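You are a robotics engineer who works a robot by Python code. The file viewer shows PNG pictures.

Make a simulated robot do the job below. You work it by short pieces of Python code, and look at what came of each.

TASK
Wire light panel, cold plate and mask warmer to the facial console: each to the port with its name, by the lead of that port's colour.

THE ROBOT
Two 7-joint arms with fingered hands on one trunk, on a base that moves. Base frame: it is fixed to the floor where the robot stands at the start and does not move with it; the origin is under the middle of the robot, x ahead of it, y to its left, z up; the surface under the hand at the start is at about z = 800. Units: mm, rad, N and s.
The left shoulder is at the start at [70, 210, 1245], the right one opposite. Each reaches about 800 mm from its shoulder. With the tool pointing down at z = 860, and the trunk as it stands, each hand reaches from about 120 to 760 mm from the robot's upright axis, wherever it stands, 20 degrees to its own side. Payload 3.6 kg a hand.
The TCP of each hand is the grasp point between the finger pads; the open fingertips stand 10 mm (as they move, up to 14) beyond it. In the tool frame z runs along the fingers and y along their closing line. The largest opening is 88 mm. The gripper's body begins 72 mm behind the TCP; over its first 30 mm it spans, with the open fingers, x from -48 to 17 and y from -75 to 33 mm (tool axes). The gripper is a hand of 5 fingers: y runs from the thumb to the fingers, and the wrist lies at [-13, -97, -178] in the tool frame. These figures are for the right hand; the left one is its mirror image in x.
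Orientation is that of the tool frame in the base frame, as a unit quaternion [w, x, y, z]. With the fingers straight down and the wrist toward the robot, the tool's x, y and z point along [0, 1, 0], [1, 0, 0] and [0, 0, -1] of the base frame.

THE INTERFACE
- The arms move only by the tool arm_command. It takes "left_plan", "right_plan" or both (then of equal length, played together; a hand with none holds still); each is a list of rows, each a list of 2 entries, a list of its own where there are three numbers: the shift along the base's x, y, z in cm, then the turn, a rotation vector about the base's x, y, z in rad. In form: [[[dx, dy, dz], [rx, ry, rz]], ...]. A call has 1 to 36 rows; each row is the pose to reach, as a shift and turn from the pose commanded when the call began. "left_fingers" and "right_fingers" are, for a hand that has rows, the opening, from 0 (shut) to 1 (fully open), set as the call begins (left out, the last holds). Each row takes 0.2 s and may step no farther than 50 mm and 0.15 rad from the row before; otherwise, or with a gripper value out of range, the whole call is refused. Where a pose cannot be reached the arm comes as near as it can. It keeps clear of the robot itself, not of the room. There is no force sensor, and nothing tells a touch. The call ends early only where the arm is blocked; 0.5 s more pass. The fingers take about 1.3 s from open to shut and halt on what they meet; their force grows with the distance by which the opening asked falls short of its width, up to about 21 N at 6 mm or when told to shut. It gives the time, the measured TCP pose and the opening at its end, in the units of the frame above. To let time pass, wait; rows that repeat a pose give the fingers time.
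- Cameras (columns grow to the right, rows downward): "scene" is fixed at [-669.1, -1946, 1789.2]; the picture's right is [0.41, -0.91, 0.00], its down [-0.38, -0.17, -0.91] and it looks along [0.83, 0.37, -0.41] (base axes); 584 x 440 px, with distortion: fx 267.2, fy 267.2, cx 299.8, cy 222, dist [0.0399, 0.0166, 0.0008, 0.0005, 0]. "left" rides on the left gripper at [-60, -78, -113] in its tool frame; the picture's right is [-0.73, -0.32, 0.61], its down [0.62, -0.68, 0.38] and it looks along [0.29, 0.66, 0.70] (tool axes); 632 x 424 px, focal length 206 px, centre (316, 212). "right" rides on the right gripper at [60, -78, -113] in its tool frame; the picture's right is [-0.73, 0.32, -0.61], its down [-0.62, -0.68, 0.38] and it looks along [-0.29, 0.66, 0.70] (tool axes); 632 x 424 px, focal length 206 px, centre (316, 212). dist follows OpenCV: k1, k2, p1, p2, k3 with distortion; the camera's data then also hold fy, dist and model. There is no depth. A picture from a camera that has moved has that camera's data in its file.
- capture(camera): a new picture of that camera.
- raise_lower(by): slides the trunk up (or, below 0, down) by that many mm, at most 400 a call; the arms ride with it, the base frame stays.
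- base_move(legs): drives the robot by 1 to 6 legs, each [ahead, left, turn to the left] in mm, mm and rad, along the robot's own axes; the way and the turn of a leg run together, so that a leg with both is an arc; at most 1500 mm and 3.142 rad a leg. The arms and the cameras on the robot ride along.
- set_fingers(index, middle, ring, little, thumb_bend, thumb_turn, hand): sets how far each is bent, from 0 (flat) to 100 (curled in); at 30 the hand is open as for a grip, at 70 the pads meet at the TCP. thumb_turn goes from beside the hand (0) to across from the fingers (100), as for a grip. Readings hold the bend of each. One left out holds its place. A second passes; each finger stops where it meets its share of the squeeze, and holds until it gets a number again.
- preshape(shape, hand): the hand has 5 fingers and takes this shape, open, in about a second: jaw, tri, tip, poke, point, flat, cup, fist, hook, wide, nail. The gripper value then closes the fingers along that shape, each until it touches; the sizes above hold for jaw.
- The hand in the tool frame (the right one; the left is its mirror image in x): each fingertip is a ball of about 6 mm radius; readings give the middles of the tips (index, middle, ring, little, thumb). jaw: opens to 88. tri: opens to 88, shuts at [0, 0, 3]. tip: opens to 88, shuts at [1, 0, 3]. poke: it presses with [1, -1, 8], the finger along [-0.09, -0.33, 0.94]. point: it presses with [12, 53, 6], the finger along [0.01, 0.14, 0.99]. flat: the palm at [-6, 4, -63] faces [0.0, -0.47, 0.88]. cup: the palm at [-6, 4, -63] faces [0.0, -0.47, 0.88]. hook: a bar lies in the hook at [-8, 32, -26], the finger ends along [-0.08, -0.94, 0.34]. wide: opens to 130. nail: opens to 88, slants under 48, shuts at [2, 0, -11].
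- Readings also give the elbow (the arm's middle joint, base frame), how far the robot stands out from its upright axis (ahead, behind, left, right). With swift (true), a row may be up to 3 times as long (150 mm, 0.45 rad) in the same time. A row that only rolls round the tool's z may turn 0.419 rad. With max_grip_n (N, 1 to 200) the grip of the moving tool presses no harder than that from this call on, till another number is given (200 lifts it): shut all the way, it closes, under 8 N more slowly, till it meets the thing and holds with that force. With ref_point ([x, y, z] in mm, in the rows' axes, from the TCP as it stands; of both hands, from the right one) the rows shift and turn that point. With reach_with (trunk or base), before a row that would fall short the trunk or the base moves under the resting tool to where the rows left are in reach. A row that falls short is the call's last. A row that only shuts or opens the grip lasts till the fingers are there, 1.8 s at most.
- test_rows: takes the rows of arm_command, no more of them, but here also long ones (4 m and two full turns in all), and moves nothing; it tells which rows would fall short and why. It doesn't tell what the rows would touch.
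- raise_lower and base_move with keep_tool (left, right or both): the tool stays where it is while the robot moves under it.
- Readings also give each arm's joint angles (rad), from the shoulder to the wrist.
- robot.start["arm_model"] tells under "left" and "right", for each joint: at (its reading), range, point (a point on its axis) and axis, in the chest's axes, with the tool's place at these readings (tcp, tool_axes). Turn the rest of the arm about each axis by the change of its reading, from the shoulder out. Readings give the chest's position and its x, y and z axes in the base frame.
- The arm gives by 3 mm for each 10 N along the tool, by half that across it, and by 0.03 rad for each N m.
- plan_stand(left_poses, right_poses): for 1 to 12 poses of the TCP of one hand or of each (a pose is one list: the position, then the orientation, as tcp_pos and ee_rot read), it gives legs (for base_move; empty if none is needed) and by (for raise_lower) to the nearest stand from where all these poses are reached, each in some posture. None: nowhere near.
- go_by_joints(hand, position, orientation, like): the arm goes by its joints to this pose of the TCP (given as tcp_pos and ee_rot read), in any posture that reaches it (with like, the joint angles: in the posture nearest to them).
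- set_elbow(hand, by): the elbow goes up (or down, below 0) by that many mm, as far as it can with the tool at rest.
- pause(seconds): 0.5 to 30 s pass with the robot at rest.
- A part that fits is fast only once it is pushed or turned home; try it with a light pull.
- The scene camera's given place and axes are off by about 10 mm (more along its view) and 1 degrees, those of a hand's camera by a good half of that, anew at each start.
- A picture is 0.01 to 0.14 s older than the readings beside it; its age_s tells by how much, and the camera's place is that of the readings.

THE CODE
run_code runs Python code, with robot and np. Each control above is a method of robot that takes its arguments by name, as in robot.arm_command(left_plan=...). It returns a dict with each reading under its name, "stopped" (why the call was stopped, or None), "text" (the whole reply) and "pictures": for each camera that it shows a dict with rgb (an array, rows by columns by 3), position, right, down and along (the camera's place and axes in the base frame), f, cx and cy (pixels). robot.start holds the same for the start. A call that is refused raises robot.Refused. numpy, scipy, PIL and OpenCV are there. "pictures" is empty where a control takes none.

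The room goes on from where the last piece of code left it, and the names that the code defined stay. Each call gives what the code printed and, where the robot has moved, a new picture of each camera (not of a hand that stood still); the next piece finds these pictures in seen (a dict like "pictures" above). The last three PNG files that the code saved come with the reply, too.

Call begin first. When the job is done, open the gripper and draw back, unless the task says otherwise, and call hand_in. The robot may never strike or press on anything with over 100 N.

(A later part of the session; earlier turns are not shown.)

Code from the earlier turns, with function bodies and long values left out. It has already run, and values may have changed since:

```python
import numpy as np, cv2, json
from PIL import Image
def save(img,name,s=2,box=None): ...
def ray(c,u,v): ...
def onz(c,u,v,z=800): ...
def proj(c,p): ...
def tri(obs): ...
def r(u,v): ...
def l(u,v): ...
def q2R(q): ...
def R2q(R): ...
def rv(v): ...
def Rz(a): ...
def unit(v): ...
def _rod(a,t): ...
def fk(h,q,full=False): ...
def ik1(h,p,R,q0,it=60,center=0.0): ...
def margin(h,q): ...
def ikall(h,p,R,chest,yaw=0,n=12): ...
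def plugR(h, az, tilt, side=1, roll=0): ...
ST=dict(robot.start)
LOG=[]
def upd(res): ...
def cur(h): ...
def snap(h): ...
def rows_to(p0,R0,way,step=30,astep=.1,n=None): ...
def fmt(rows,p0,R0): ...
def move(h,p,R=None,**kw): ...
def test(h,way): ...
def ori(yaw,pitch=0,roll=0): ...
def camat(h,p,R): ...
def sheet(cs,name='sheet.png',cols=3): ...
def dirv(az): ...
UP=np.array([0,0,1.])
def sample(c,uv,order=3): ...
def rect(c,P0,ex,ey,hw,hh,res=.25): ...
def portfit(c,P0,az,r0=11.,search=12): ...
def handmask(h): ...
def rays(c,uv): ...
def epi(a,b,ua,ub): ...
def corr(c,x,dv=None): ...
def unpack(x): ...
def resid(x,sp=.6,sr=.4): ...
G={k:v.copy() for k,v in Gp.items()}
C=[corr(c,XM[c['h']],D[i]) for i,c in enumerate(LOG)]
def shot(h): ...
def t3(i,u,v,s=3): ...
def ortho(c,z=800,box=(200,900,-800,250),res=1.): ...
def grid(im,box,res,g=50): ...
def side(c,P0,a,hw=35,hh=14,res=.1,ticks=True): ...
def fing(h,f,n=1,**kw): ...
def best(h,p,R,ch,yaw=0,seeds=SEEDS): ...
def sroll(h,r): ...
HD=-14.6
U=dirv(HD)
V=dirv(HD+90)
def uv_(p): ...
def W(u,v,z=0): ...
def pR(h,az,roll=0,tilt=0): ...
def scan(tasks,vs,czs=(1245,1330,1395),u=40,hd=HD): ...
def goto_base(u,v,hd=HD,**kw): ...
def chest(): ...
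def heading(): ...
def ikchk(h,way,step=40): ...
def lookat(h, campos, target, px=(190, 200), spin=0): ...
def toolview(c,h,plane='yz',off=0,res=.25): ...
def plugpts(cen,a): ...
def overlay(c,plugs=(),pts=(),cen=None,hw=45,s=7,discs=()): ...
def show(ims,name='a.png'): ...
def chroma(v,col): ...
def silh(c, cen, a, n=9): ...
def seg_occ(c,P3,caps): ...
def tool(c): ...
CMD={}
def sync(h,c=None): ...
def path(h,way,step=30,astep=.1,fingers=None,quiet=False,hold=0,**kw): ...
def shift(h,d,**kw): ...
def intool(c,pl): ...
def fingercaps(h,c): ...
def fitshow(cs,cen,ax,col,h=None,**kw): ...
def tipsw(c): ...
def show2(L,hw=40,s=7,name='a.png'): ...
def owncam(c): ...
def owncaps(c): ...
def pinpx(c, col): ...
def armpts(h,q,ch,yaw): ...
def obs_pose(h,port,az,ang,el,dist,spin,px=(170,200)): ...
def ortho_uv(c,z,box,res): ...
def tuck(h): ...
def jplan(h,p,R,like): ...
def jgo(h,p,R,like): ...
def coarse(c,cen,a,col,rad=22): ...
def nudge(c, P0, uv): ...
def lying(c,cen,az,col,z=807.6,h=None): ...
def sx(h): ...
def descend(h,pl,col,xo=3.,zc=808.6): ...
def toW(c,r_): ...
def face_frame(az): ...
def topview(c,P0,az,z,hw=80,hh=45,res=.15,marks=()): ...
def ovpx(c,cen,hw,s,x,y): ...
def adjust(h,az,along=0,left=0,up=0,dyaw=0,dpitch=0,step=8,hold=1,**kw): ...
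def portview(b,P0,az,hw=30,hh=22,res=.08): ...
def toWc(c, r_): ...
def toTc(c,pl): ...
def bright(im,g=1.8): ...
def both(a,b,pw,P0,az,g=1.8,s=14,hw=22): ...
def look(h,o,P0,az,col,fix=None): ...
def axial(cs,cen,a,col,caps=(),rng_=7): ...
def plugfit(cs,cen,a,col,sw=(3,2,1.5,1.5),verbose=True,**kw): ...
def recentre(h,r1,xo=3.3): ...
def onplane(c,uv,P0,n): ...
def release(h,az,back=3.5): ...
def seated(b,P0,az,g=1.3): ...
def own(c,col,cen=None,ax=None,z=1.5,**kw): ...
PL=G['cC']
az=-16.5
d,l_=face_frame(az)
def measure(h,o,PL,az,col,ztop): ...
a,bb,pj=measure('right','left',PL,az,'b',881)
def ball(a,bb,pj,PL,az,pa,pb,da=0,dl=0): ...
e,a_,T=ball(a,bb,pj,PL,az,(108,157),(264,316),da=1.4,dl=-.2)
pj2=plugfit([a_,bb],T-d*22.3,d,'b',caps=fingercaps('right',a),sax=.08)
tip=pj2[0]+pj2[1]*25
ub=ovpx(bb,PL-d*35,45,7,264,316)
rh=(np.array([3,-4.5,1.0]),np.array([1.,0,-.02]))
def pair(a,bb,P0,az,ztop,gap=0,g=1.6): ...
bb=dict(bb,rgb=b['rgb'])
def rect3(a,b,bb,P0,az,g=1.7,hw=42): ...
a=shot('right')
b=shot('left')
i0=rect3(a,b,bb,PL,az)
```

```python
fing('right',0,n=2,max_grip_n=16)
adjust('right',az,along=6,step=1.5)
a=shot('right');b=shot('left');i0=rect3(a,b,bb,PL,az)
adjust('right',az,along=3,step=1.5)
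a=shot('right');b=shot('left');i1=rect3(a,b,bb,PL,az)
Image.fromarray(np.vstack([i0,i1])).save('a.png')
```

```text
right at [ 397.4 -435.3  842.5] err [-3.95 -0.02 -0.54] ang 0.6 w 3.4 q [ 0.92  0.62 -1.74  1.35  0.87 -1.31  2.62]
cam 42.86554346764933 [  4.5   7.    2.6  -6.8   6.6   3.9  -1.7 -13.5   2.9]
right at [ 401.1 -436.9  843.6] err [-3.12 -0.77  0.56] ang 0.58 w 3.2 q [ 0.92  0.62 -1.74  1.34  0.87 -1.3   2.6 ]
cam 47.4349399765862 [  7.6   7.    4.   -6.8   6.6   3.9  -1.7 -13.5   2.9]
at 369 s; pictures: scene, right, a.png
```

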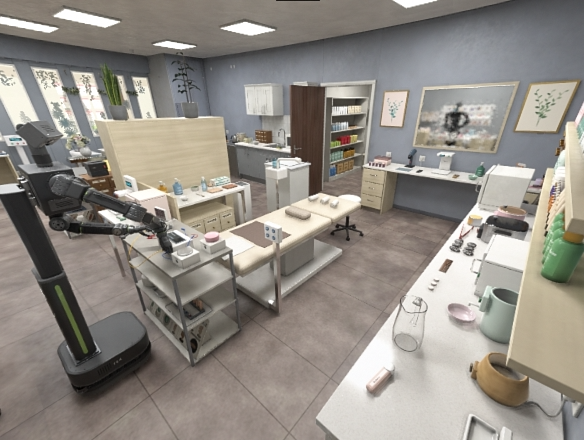

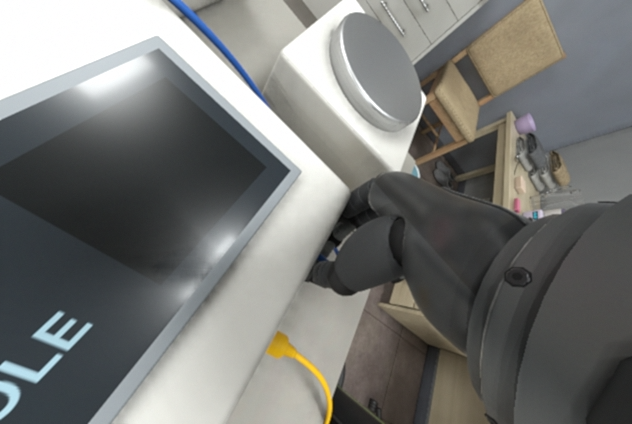

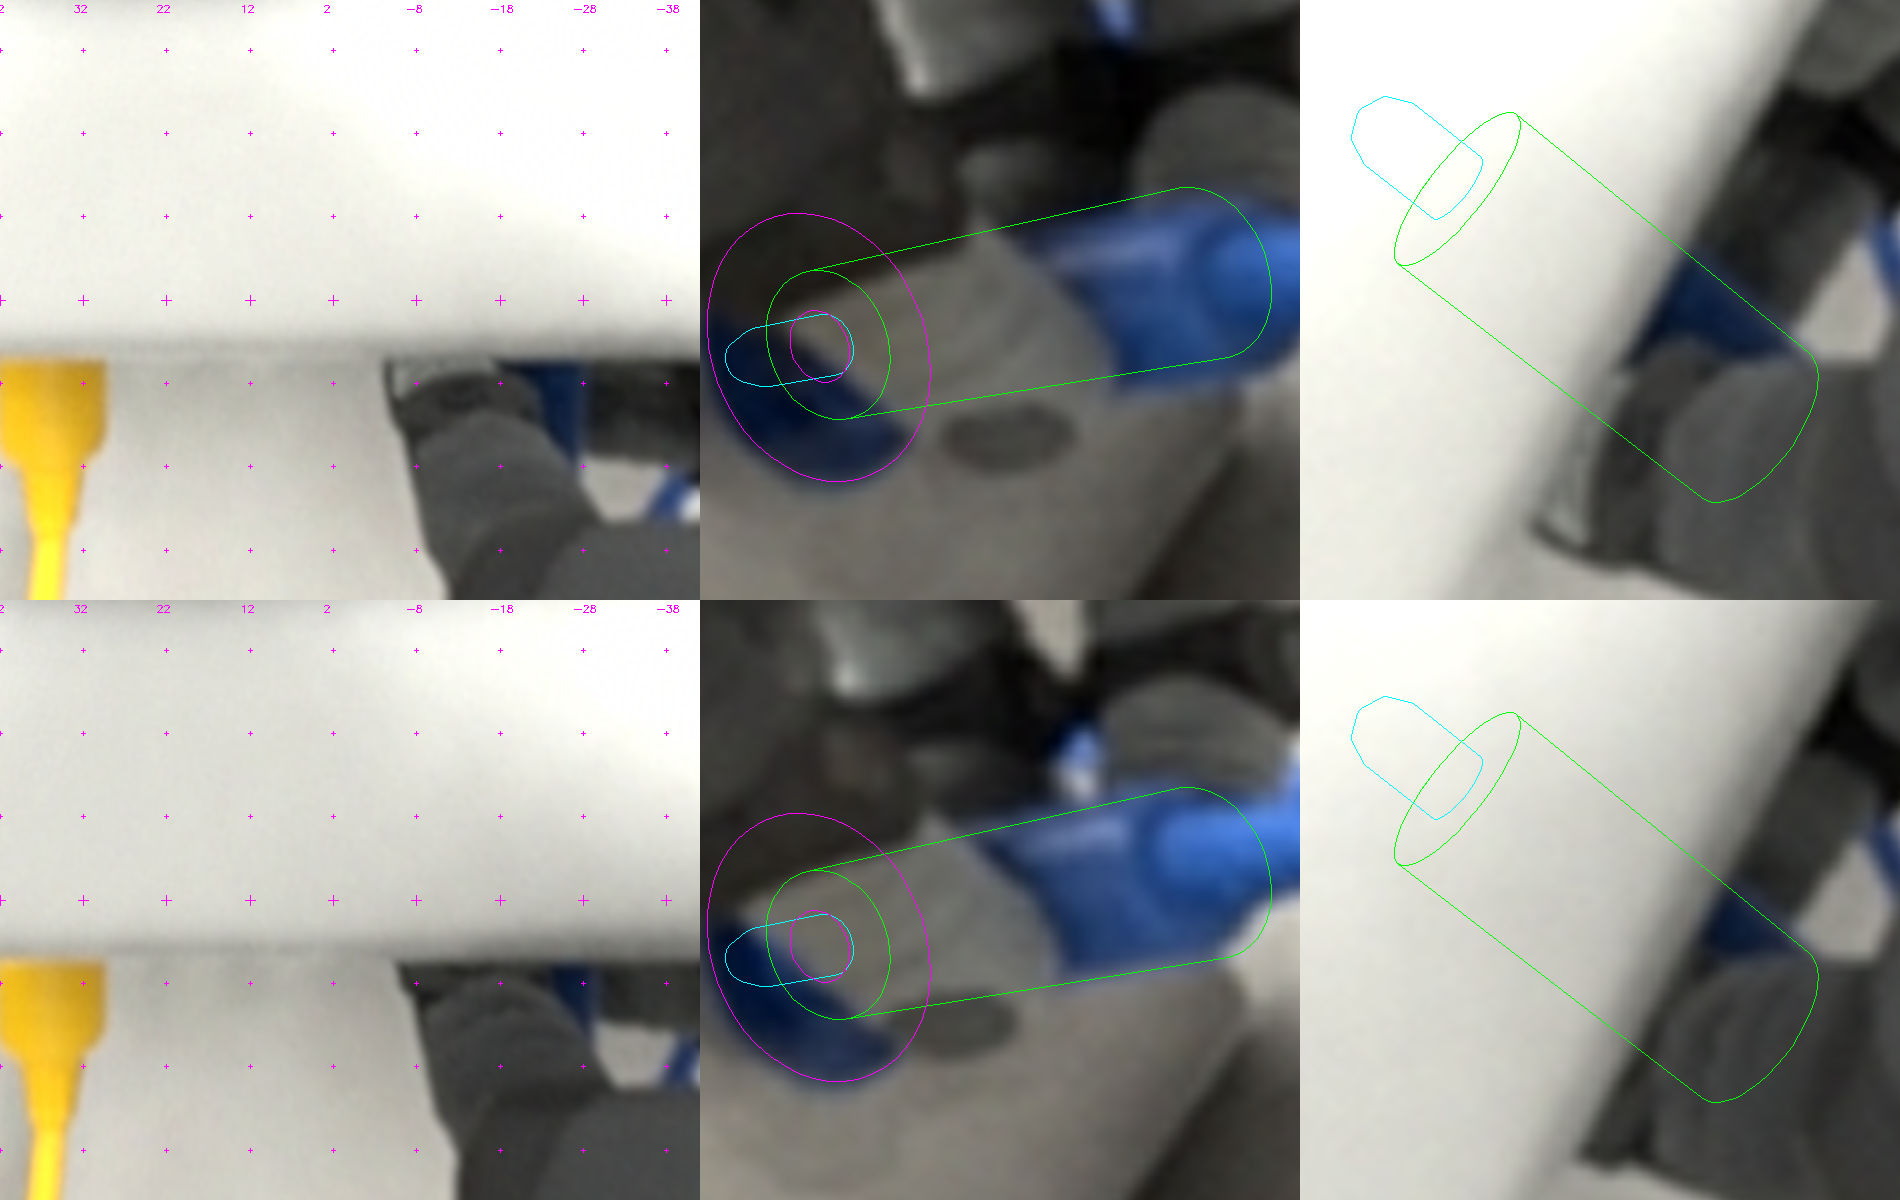

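```python
adjust('right',az,along=1.5,quiet=True)
release('right',az,back=3.5)
def gapview(h,P0,az,roll=15,lat=25,H=140,off=0):
    d,l_=face_frame(az);R=pR(h,az,roll);oc=owncam(C[[c['id'] for c in LOG if c['h']==h][-1]])['position']
    move(h,P0+d*off+l_*lat*sx(h)+UP*(H+(18 if h=='right' else 0))-R@oc,R,step=20,hold=1)
    a=shot(h);print('cam along',(a['position']-P0)@d);return a
a=gapview('right',PL,az,roll=22,lat=30,off=-2);b=shot('left')
show([topview(dict(a,rgb=bright(a['rgb'],1.3)),PL-d*15+l_*29,az,841,hw=45,hh=25,res=.08)[:600],seated(dict(bb,rgb=b['rgb']),PL,az,1.6)[:,:600]])
```

```text
right at [ 376.5 -441.1  885.8] err [ 0.53 -1.98 -0.89] ang 0.23 w 27.6 q [ 1.06  0.75 -1.88  1.61  0.92 -1.34  2.73]
right at [ 359.  -421.2  859.9] err [ 1.79 -0.51  1.82] ang 0.49 w 27.6 q [ 0.98  0.78 -1.86  1.62  0.88 -1.18  2.75]
cam along -1.0815120834835386
  sight: per mm gap the tip shows right 1.02, down 0.67
at 375 s; pictures: scene, right, a.png
```

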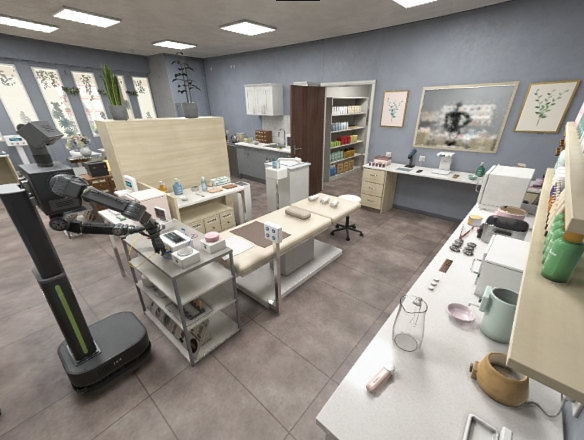

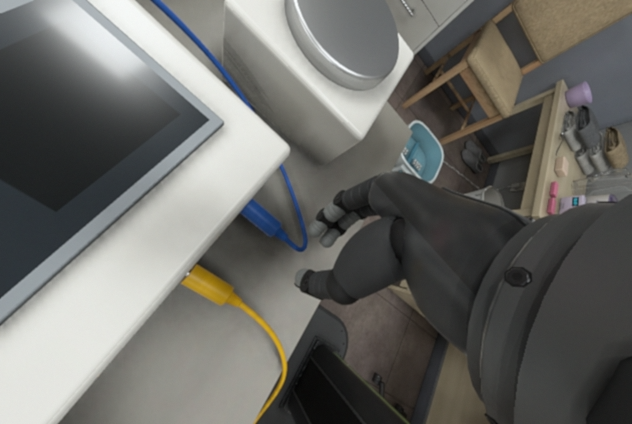

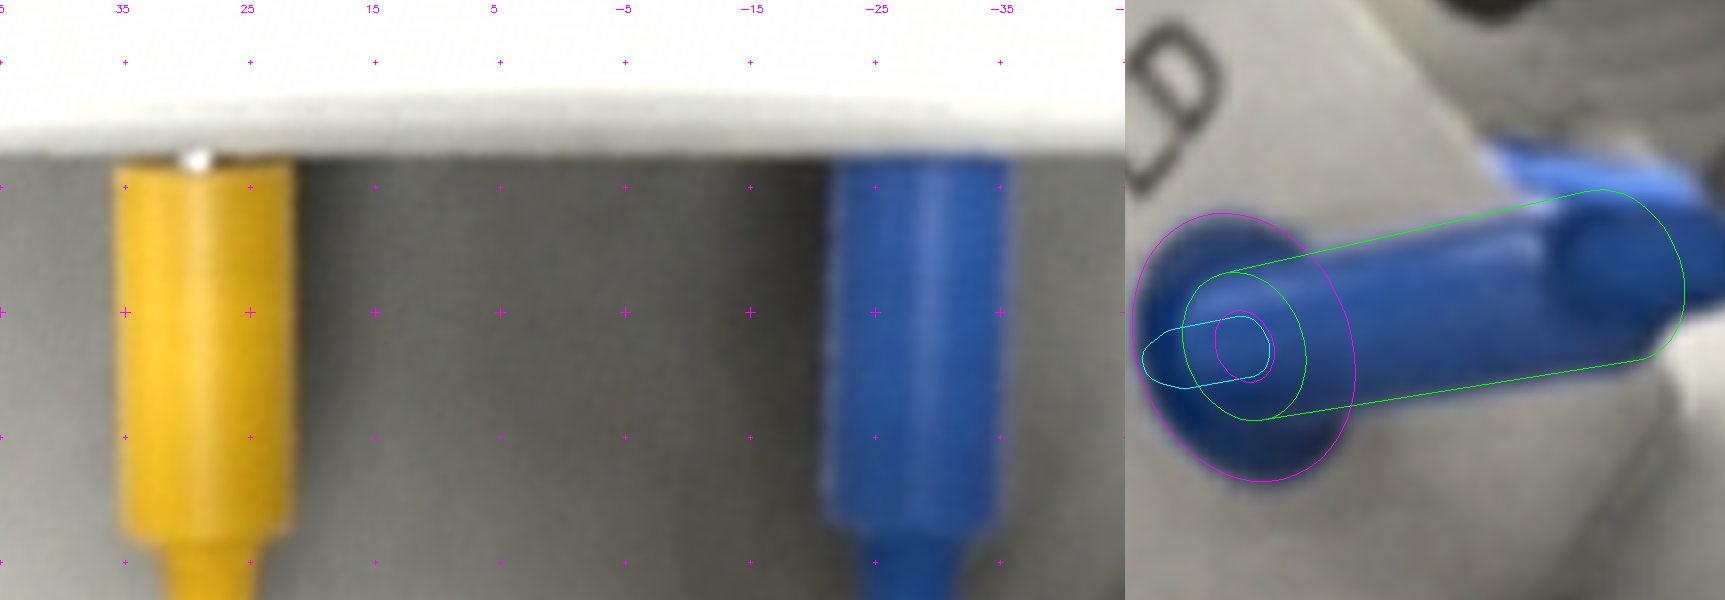

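```python
PY=G['cL'];sync('right',a)
cen=PY-d*(15-2.4+1+15-15)+l_*(-.6);cen=PY+d*(-2.4-16)+l_*(-.6)
R=pR('right',az,14);g=cen-R@np.array([3.5,-1.5,1.8])
way=[(CMD['right'][0]+UP*20,CMD['right'][1]),(g-R[:,2]*28,R),(g,R)];print(ikchk('right',way));test('right',way)
```

```text
(np.float64(0.0), np.float64(0.06), array([ 0.92,  0.5 , -1.77,  1.35,  0.85, -1.35,  2.73]))
every row is in reach
right fingertips at the last pose, as now bent (base frame): [[412.0, -399.0, 833.0], [398.0, -395.0, 833.0], [388.0, -380.0, 888.0], [379.0, -377.0, 893.0], [416.0, -361.0, 844.0]]
at 375 s; pictures: scene
```

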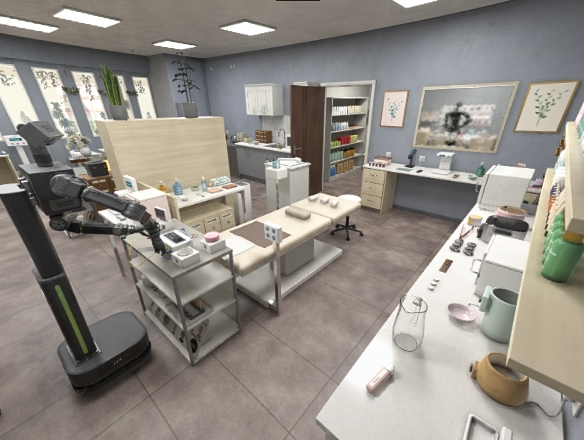

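```python
shift('left',V*55,step=30,quiet=True)
fing('right',.26)
path('right',way,step=14,hold=1)
a=shot('right');b=shot('left');r1=own(a,'y',z=1.8)
i0=overlay(dict(b,rgb=bright(b['rgb'],1.5)),[],cen=PY-d*16,hw=30,s=8)
show([i0,overlay(owncam(dict(a,rgb=bright(a['rgb'],1.5))),[(np.array([3.5,-1.5,1.8]),np.array([1.,0,0]))],hw=30,s=8)])
```

```text
right at [ 410.6 -379.8  841.7] err [-1.02 -0.08 -0.98] ang 0.53 w 23.4 q [ 1.02  0.49 -1.93  1.37  0.95 -1.27  2.8 ]
  own [ 9.19 -3.91  1.68] yaw 12.1 pitch -7.9 w 23.4 [  6.9  17.9   3.3  -7.8  16.7   3.5  -0.3 -19.2   1.4]
at 379 s; pictures: scene, right, left, a.png
```

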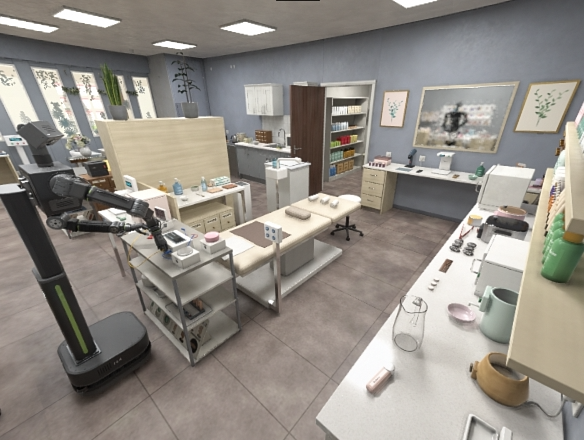

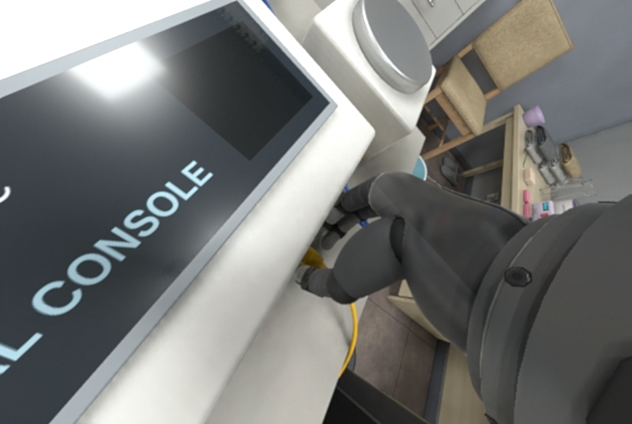

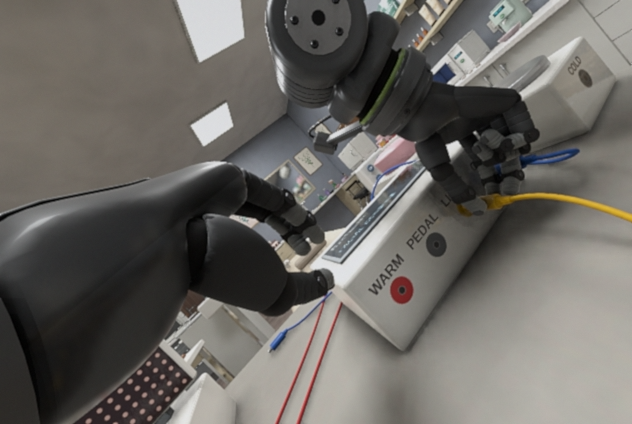

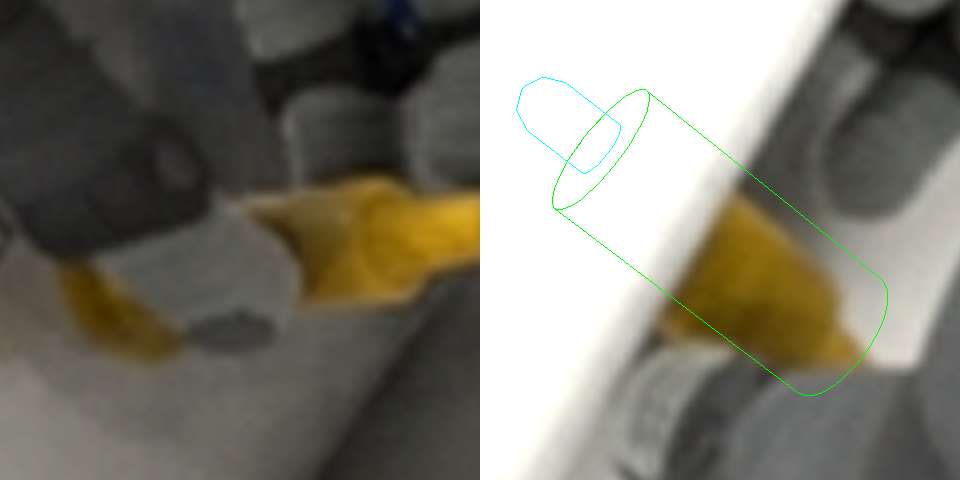

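```python
R=CMD['right'][1];shift('right',R@[3.2,-2.6,0],hold=1)
a=shot('right');im=[overlay(owncam(dict(a,rgb=bright(a['rgb'],1.5))),[(np.array([3.5,-1.5,1.8]),np.array([1.,0,0]))],hw=30,s=8)]
fing('right',0,n=2,max_grip_n=16)
b=shot('left');im.append(overlay(dict(b,rgb=bright(b['rgb'],1.5)),[],cen=PY-d*16,hw=30,s=8));b00=b
adjust('right',az,along=5.5,step=1.4)
a=shot('right');b=shot('left');print(np.array(a['tips'])[[0,1,4]].ravel())
im.append(overlay(dict(b00,rgb=bright(b['rgb'],1.5)),[],cen=PY-d*16,hw=30,s=8))
release('right',az,back=2)
a=gapview('right',PL,az,roll=22,lat=30,off=-2)
show(im,'b.png')
show([topview(dict(a,rgb=bright(a['rgb'],1.3)),PL-d*15+l_*29,az,841,hw=45,hh=25,res=.08)[:600]])
```

```text
right at [ 414.8 -378.4  840.9] err [-0.61 -0.19 -2.41] ang 0.53 w 23.4 q [ 1.02  0.48 -1.93  1.35  0.96 -1.27  2.79]
right at [ 415.7 -380.1  842.1] err [-4.98 -0.32 -1.21] ang 0.29 w 6.2 q [ 1.02  0.47 -1.92  1.32  0.96 -1.27  2.77]
[  6.7   8.8   4.4  -8.4   9.6   3.3  -1.6 -12.    3.5]
right at [ 391.3 -383.2  886.8] err [-0.4  -0.66 -0.17] ang 0.6 w 25.4 q [ 1.15  0.59 -2.01  1.61  0.98 -1.33  2.9 ]
right at [ 357.7 -421.7  857.3] err [ 0.49 -1.01 -0.78] ang 0.37 w 25.4 q [ 1.07  0.76 -2.01  1.62  0.93 -1.09  2.8 ]
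cam along -1.5542245984478205
at 388 s; pictures: scene, right, b.png, a.png
```

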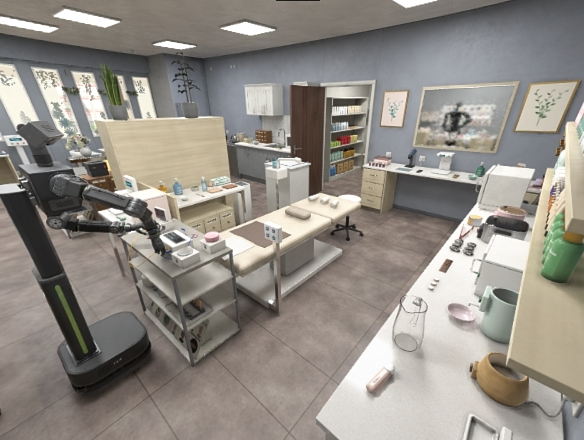

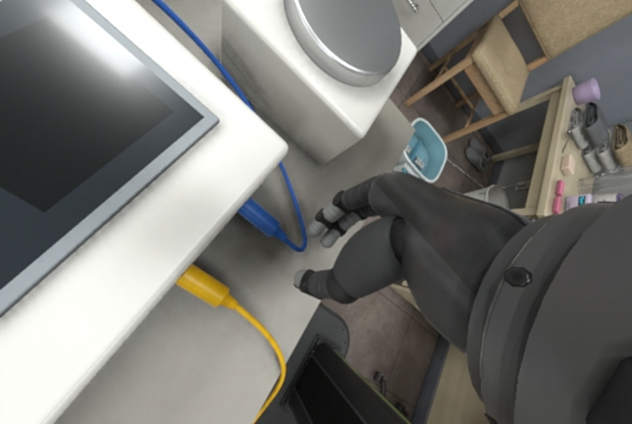

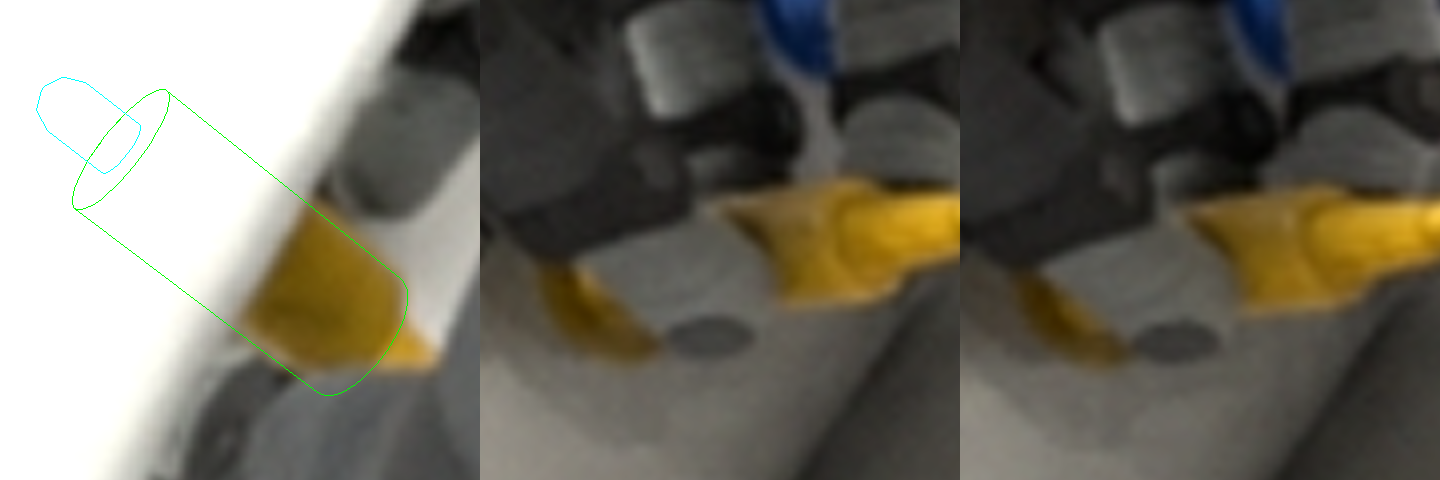

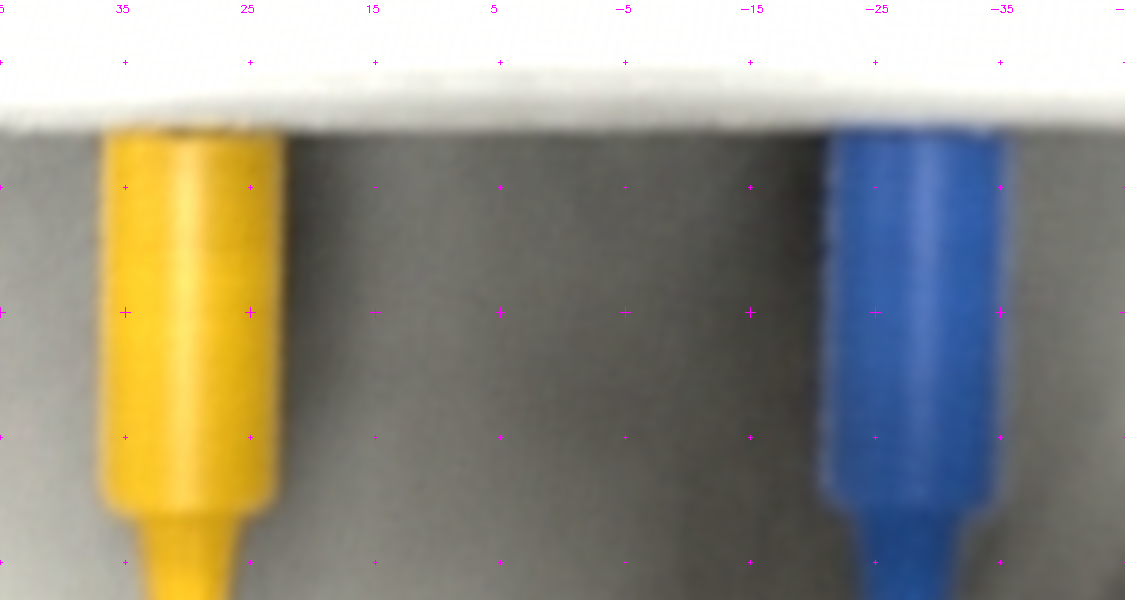

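```python
move('left',W(480,150,1040),ori(HD,30,0),step=40,astep=.14)
p,R=CMD['right']
way=[(p+UP*70,pR('right',5,30)),(W(560,-220,975),pR('right',55,15))];print(ikchk('right',way))
path('right',way,step=30,astep=.13,hold=1)
a=shot('right');box=(400,880,-480,200)
Image.fromarray(grid(ortho_uv(a,805,box,.6),box,.6)).save('a.png')
```

```text
left at [ 498.4   22.  1043.5] err [-3.91 -2.16  3.5 ] ang 0.23 w 17.4 q [-0.48  0.24 -0.04  2.32 -0.11 -0.67  0.33]
(np.float64(0.0), np.float64(0.24), array([ 1.23,  0.64, -1.8 ,  1.66,  0.82, -1.17,  1.63]))
right at [ 486.7 -354.2  973.4] err [ 0.24 -0.15 -1.6 ] ang 0.27 w 25.4 q [ 1.42  0.57 -2.08  1.66  0.92 -1.03  1.76]
at 393 s; pictures: scene, right, left, a.png
```

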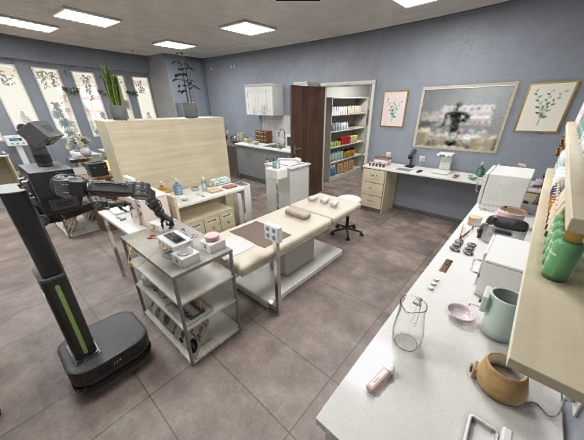

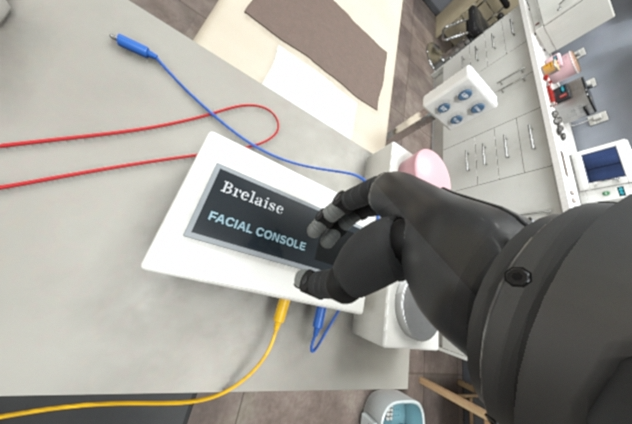

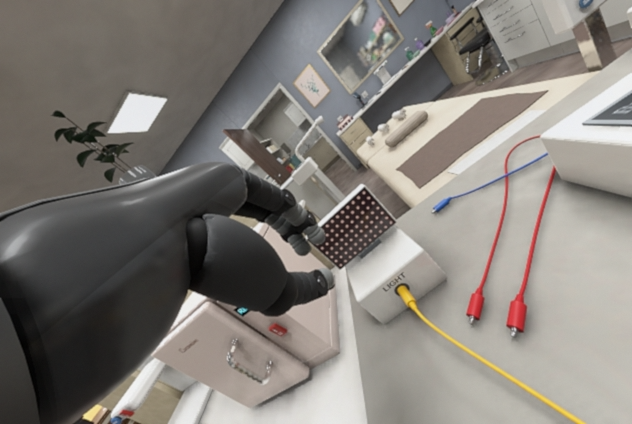

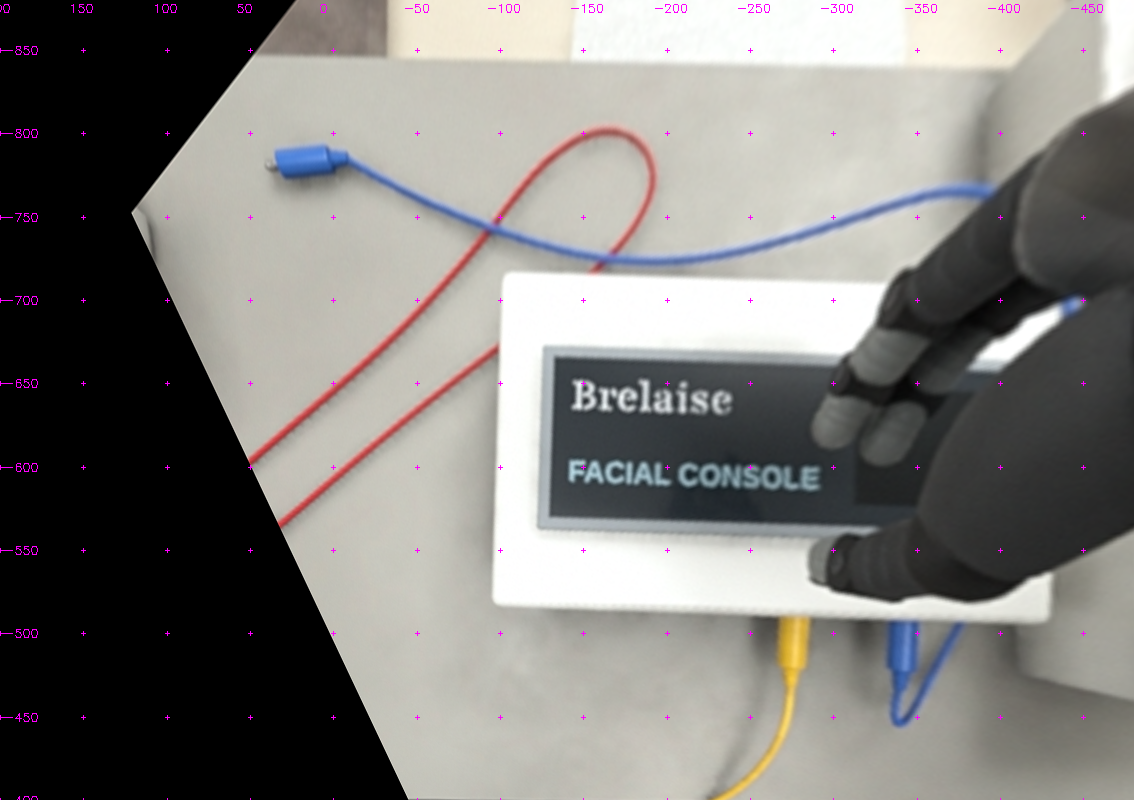

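```python
pb1=lying(a,W(781,17,807),80,'b');print(uv_(pb1[0]))
upd(robot.set_fingers(index=62,middle=62,ring=95,little=95,thumb_bend=15,thumb_turn=0,hand='right'))
move('left',W(470,170,1110),ori(HD,40,0),step=40,astep=.14)
move('right',W(590,-230,1060),pR('right',85,-10),step=35,astep=.13)
goto_base(60,110);upd(robot.raise_lower(by=-100));CMD.clear()
upd(robot.set_fingers(thumb_bend=15,thumb_turn=0,hand='right'));print(ST['right_fingertips'])
print(uv_(cur('left')[0]),uv_(cur('right')[0]),chest())
Rh=pR('right',98,-27);ft=np.array([-2.3,14.8,2.8])
tgt=pb1[0]+U*20-V*3
way=[(tgt+UP*70-Rh@ft,Rh),(tgt+UP*1.5-Rh@ft,Rh)];print(ikchk('right',way));test('right',way)
p=way[-1][0]
for n,t in(('cam',[63,-86,-121]),('thumb',ST['right_fingertips'][4]),('wrist',[-13,-97,-178])):print(n,uv_(p+Rh@np.array(t)))
```

```text
plug [ 760.04 -182.4   807.6 ] az 81.6 el -0.0 n 23 rms 0.19 bias -0.26 
[781.47  15.07 807.6 ]
left at [ 494.7   45.4 1111.1] err [-2.98 -0.64  1.1 ] ang 0.3 w 17.4 q [-0.58  0.27  0.07  2.48 -0.08 -0.57  0.35]
right at [ 513.4 -372.2 1057.3] err [ 0.43 -0.91 -2.7 ] ang 0.5 w 109.5 q [ 1.58  0.8  -2.16  1.95  0.34 -0.83  1.67]
base [ 57.43 115.92] -15.6 out [581.0, 267.0, 360.0, 487.0]
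[[4.6, 13.5, 3.7], [-9.1, 15.9, 3.7], [-20.1, -11.9, -44.8], [-28.0, -11.5, -50.3], [91.1, -32.9, -72.6]]
[ 470.21  352.2  1010.7 ] [595.15 -48.13 957.3 ] [  90.1   96.9 1287.1]
(np.float64(87.6), np.float64(0.28), array([ 1.08,  0.01, -2.24,  0.32,  1.42,  0.29,  0.59]))
right hand would fall short: row 2 (row 2: the arm is stretched; short by 45.0 mm and 0.0 rad; the last pose is in reach with the trunk moved by -150.0 mm; with reach_with the robot looks for a place from which the rows are in reach)
right fingertips at the last pose, as now bent (base frame): [[777.0, -182.0, 808.0], [780.0, -196.0, 810.0], [736.0, -213.0, 840.0], [735.0, -221.0, 845.0], [689.0, -108.0, 855.0]]
cam [641.57  16.24 873.64]
thumb [694.74  68.81 854.63]
wrist [637.84 -67.63 919.44]
at 404 s; pictures: scene, right, left
```

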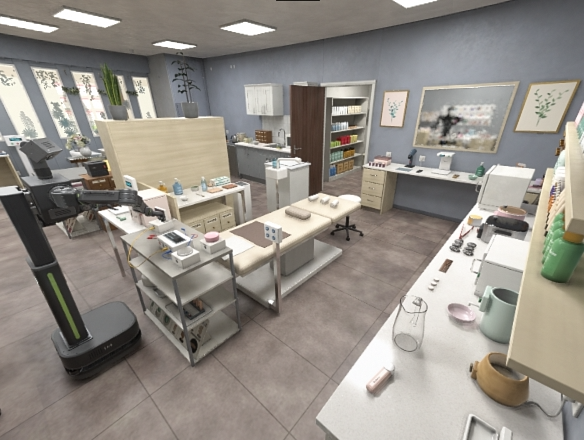

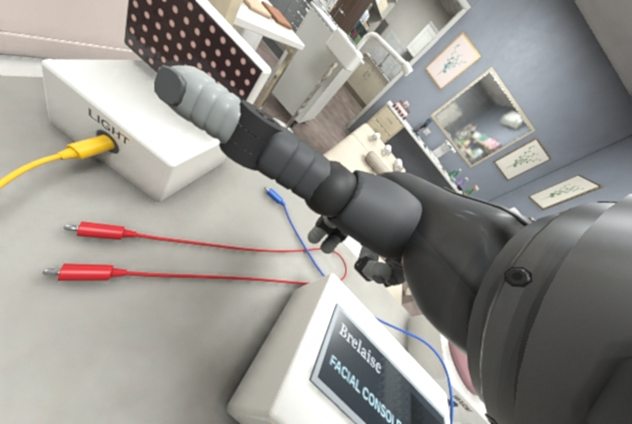

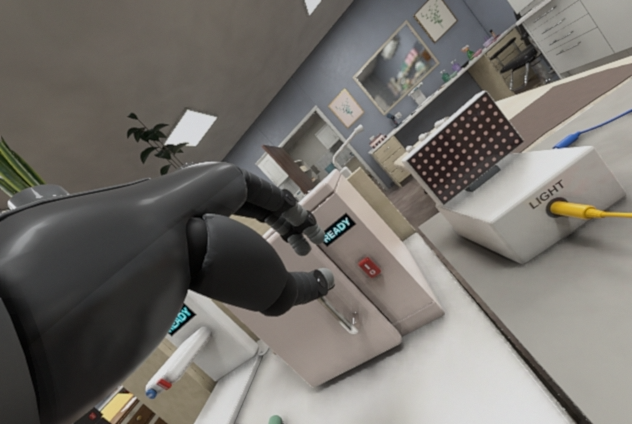

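```python
import inspect
print(cur('left'),cur('right'))
print({k:(v if not isinstance(v,dict) else '...') for k,v in ST.items() if k not in('pictures','text')})
s=robot.capture(camera='scene')
from PIL import Image
Image.fromarray(s['pictures']['scene']['rgb']).resize((1168,880),Image.LANCZOS).save('sc.png')
c=shot('right')
print(c.keys())
Image.fromarray(c['rgb']).resize((1264,848),Image.LANCZOS).save('r.png')
```

```text
(array([ 543.8,  222.3, 1010.7]), array([[ 0.25,  0.74,  0.62],
       [ 0.97, -0.2 , -0.16],
       [ 0.  ,  0.64, -0.77]])) (array([ 563.8, -196.6,  957.3]), array([[ 0.08,  0.98,  0.16],
       [ 1.  , -0.08, -0.01],
       [ 0.01,  0.16, -0.99]]))
{'stopped': None, 'time_s': 404.0, 'left_tcp_pos': [543.8, 222.3, 1010.7], 'left_ee_rot': [0.27, 0.744, 0.574, 0.21], 'left_width': 17.4, 'left_shape': 'tri', 'left_bend': [62.0, 62.0, 95.0, 96.0, 62.0, 100.0], 'left_fingertips': [[-6.1, 14.6, 3.1], [7.1, 15.0, 3.0], [20.9, -5.8, -46.9], [31.0, -7.5, -49.9], [-0.2, -15.8, 3.5]], 'left_joint angles': [-0.578, 0.284, 0.066, 2.471, -0.087, -0.571, 0.365], 'left_elbow': [102.5, 403.2, 1022.3], 'right_tcp_pos': [563.8, -196.6, 957.3], 'right_ee_rot': [0.059, 0.734, 0.674, 0.058], 'right_width': 109.2, 'right_shape': 'fingers', 'right_bend': [62.0, 62.0, 95.0, 96.0, 16.0, 0.0], 'right_fingertips': [[4.6, 13.5, 3.7], [-9.1, 15.9, 3.7], [-20.1, -11.9, -44.8], [-28.0, -11.5, -50.3], [91.1, -32.9, -72.6]], 'right_joint angles': [1.581, 0.801, -2.159, 1.951, 0.339, -0.829, 1.663], 'right_elbow': [267.2, -379.7, 1272.8], 'trunk travel left (down, up)': [-822.0, 118.0], 'robot x, y, heading': [84.8, 97.6, -0.273], 'stands out': [581.0, 267.0, 359.0, 489.0], 'chest position': [90.1, 96.9, 1287.1], 'chest axes': [[0.9638, -0.2667, -0.0016], [0.2667, 0.9638, 0.0002], [0.0015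, -0.0006, 1.0]], 'arm_model': '...', "right joints allow a turn about the tool's z of": [2.094, -0.873], 'taken': '', "left joints allow a turn about the tool's z of": [1.222, -0.349], 'left hand out of reach, approached as far as the arm can': 'row 5 (row 5: joint 1, 4, 6, 7 at its end (1 is at the shoulder); short by 10.0 mm and 0.052 rad)', 'right hand out of reach, approached as far as the arm can': "row 9 (row 9: the arm would meet the robot's body; short by 4.0 mm and 0.035 rad)"}
dict_keys(['position', 'right', 'down', 'along', 'f', 'cx', 'cy', 'age_s', 'rgb', 'h', 'tp', 'tR', 'tips', 'id'])
at 404 s; pictures: sc.png, r.png
```

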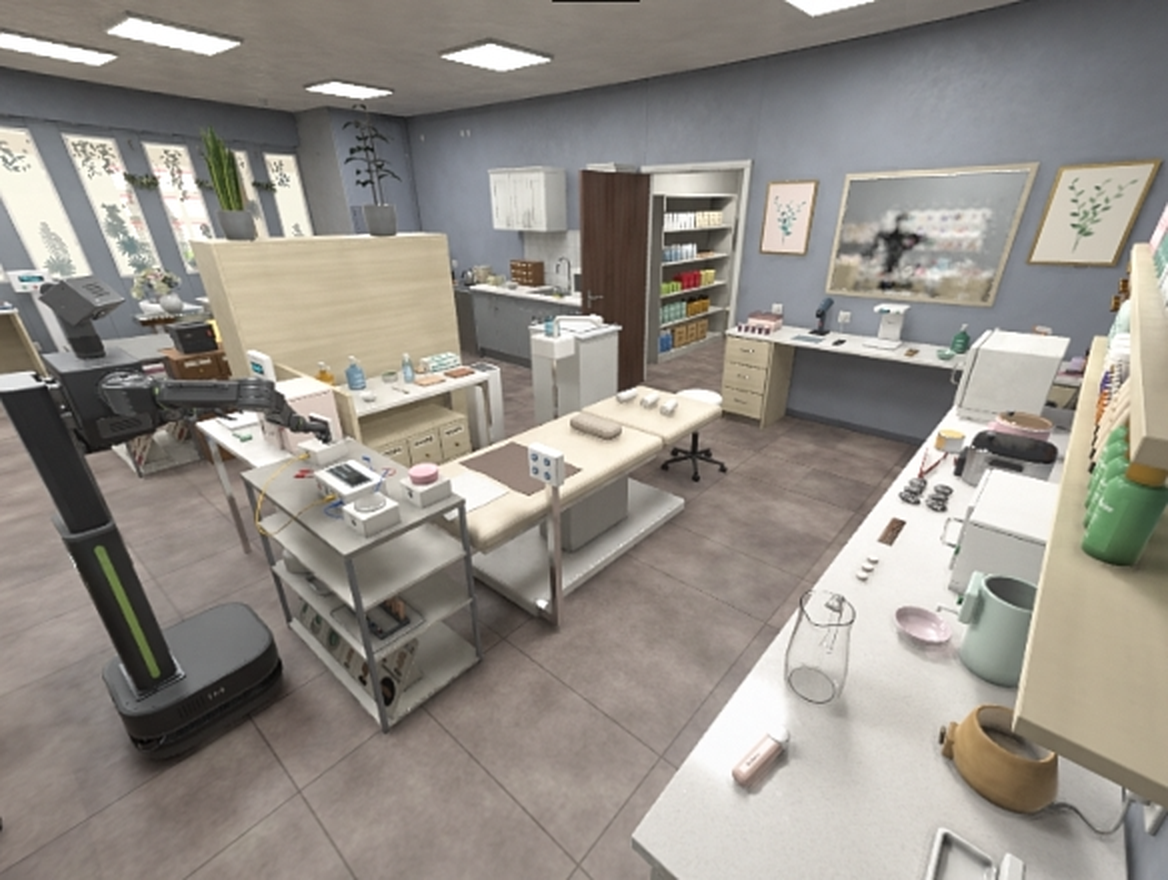

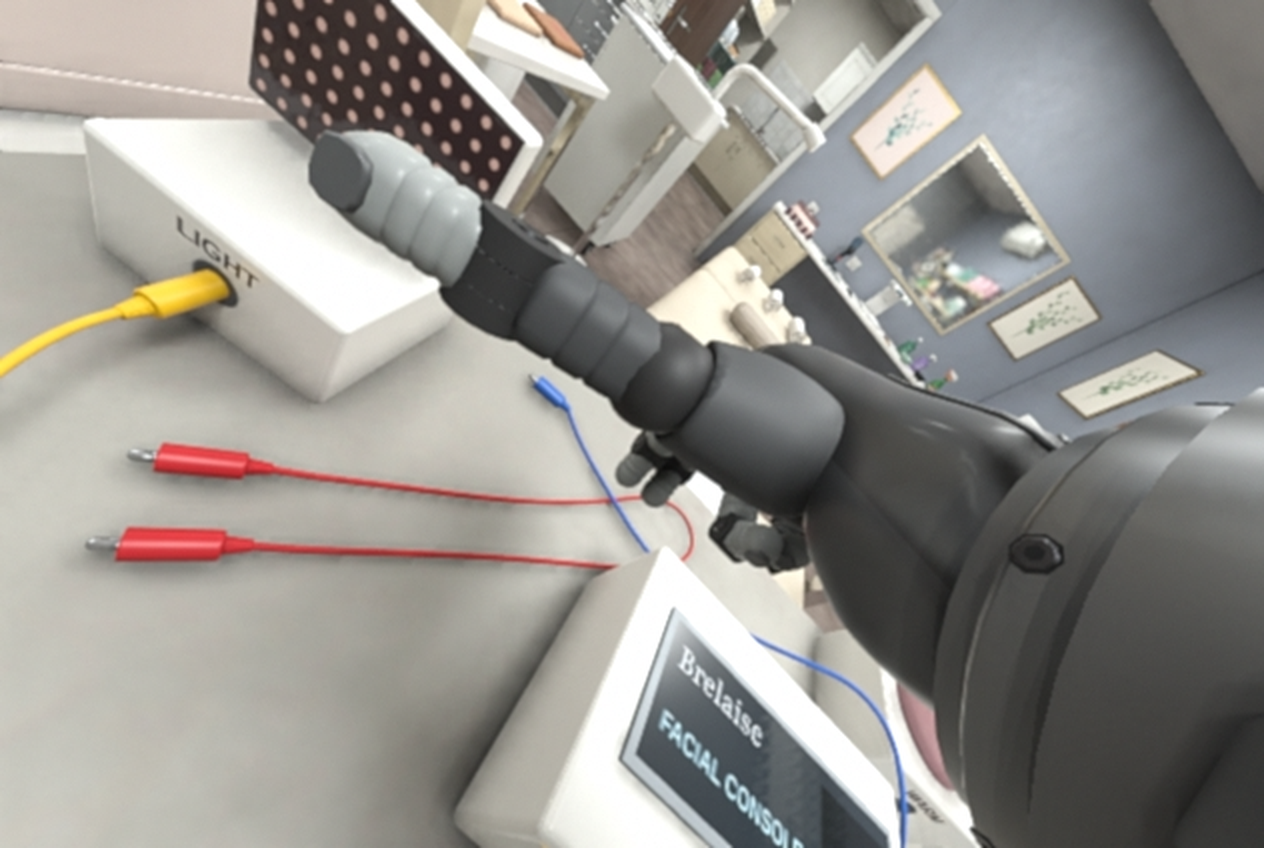

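```python
r=robot.preshape(shape='tri',hand='right'); upd(r)
CMD.clear()
fing('right',0.28,n=2)
print(ST['right_fingertips'],ST['right_width'])
r=robot.raise_lower(by=-110,keep_tool='right'); upd(r); CMD.clear()
print(r['stopped'],ST['chest position'],uv_(cur('left')[0]),uv_(cur('right')[0]),cur('left')[0][2],cur('right')[0][2])
print(pb1)
d=dirv(81.6)
for roll in (0,5,-5,-10):
    Rg=pR('right',81.6,roll)
    tp=pb1[0]-d*22; tp[2]=810
    print(roll,'cam',uv_(tp+Rg@np.array([60,-78,-113])),(tp+Rg@np.array([60,-78,-113]))[2],'wrist',uv_(tp+Rg@np.array([-13,-97,-178])))
    print(test('right',[(tp+UP*80,Rg),(tp,Rg)]))
```

```text
[[8.3, 18.3, 3.4], [-6.5, 17.9, 4.4], [-20.8, -6.4, -46.0], [-31.0, -6.1, -51.5], [-0.1, -19.4, 3.3]] 22.2
None [89.5, 97.3, 1180.6] [470.19 353.43 901.4 ] [593.54 -47.52 957.6 ] 901.4 957.6
(array([ 760.04, -182.4 ,  807.6 ]), array([ 0.15,  0.99, -0.  ]))
0 cam [699.83  44.43 923.  ] 923.0 wrist [688.82 -30.2  988.  ]
every row is in reach
right fingertips at the last pose, as now bent (base frame): [[777.0, -199.0, 806.0], [776.0, -214.0, 806.0], [749.0, -224.0, 857.0], [746.0, -234.0, 863.0], [739.0, -202.0, 807.0]]
None
5 cam [709.91  45.52 929.37] 929.3681488186846 wrist [704.61 -28.48 995.78]
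right hand would fall short: row 2 (row 2: the arm is stretched; short by 23.0 mm and 0.0 rad; the last pose is in reach with the trunk moved by -50.0 mm; with reach_with the robot looks for a place from which the rows are in reach)
right fingertips at the last pose, as now bent (base frame): [[777.0, -199.0, 805.0], [775.0, -214.0, 805.0], [753.0, -225.0, 857.0], [751.0, -235.0, 863.0], [739.0, -202.0, 809.0]]
None
-5 cam [690.33  43.4  915.77] 915.77185295005 wrist [673.77 -31.83 978.87]
every row is in reach
right fingertips at the last pose, as now bent (base frame): [[777.0, -199.0, 808.0], [776.0, -214.0, 808.0], [745.0, -224.0, 856.0], [742.0, -233.0, 862.0], [740.0, -202.0, 806.0]]
None
-10 cam [681.5   42.44 907.74] 907.7387182323589 wrist [659.56 -33.38 968.45]
every row is in reach
right fingertips at the last pose, as now bent (base frame): [[777.0, -199.0, 810.0], [776.0, -214.0, 810.0], [741.0, -223.0, 855.0], [738.0, -233.0, 861.0], [740.0, -202.0, 804.0]]
None
at 409 s; pictures: scene, right, left
```

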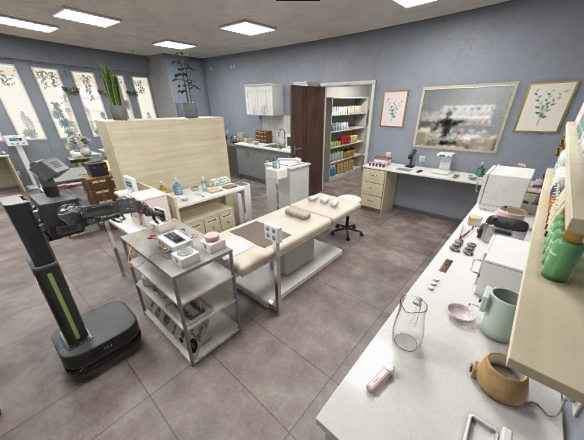

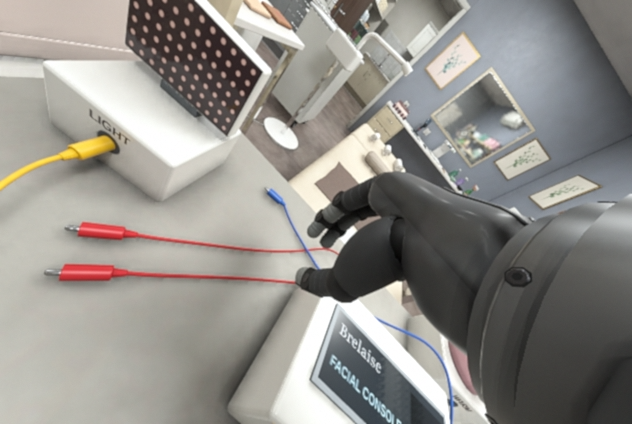

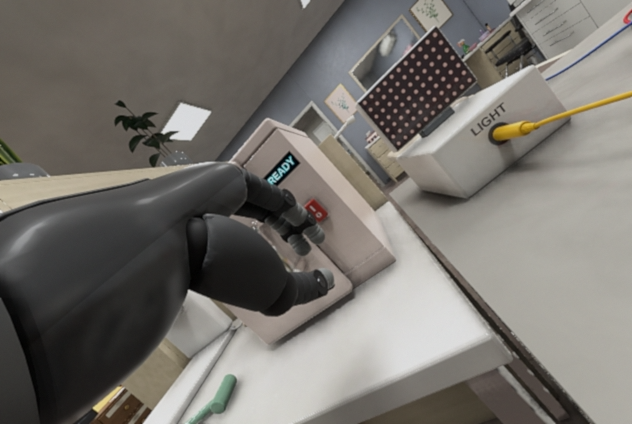

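```python
cr=shot('right'); cl=shot('left')
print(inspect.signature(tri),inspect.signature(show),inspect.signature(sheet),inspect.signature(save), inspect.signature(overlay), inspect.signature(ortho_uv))
def crop(c,x0,y0,x1,y1,k,name):
    im=Image.fromarray(c['rgb']).crop((x0,y0,x1,y1)).resize(((x1-x0)*k,(y1-y0)*k),Image.BICUBIC); im.save(name)
crop(cr,180,20,330,220,5,'a.png'); crop(cl,400,0,600,200,5,'b.png')
```

```text
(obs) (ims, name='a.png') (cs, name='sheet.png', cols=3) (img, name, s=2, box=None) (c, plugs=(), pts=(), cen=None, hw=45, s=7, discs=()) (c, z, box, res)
at 409 s; pictures: a.png, b.png
```

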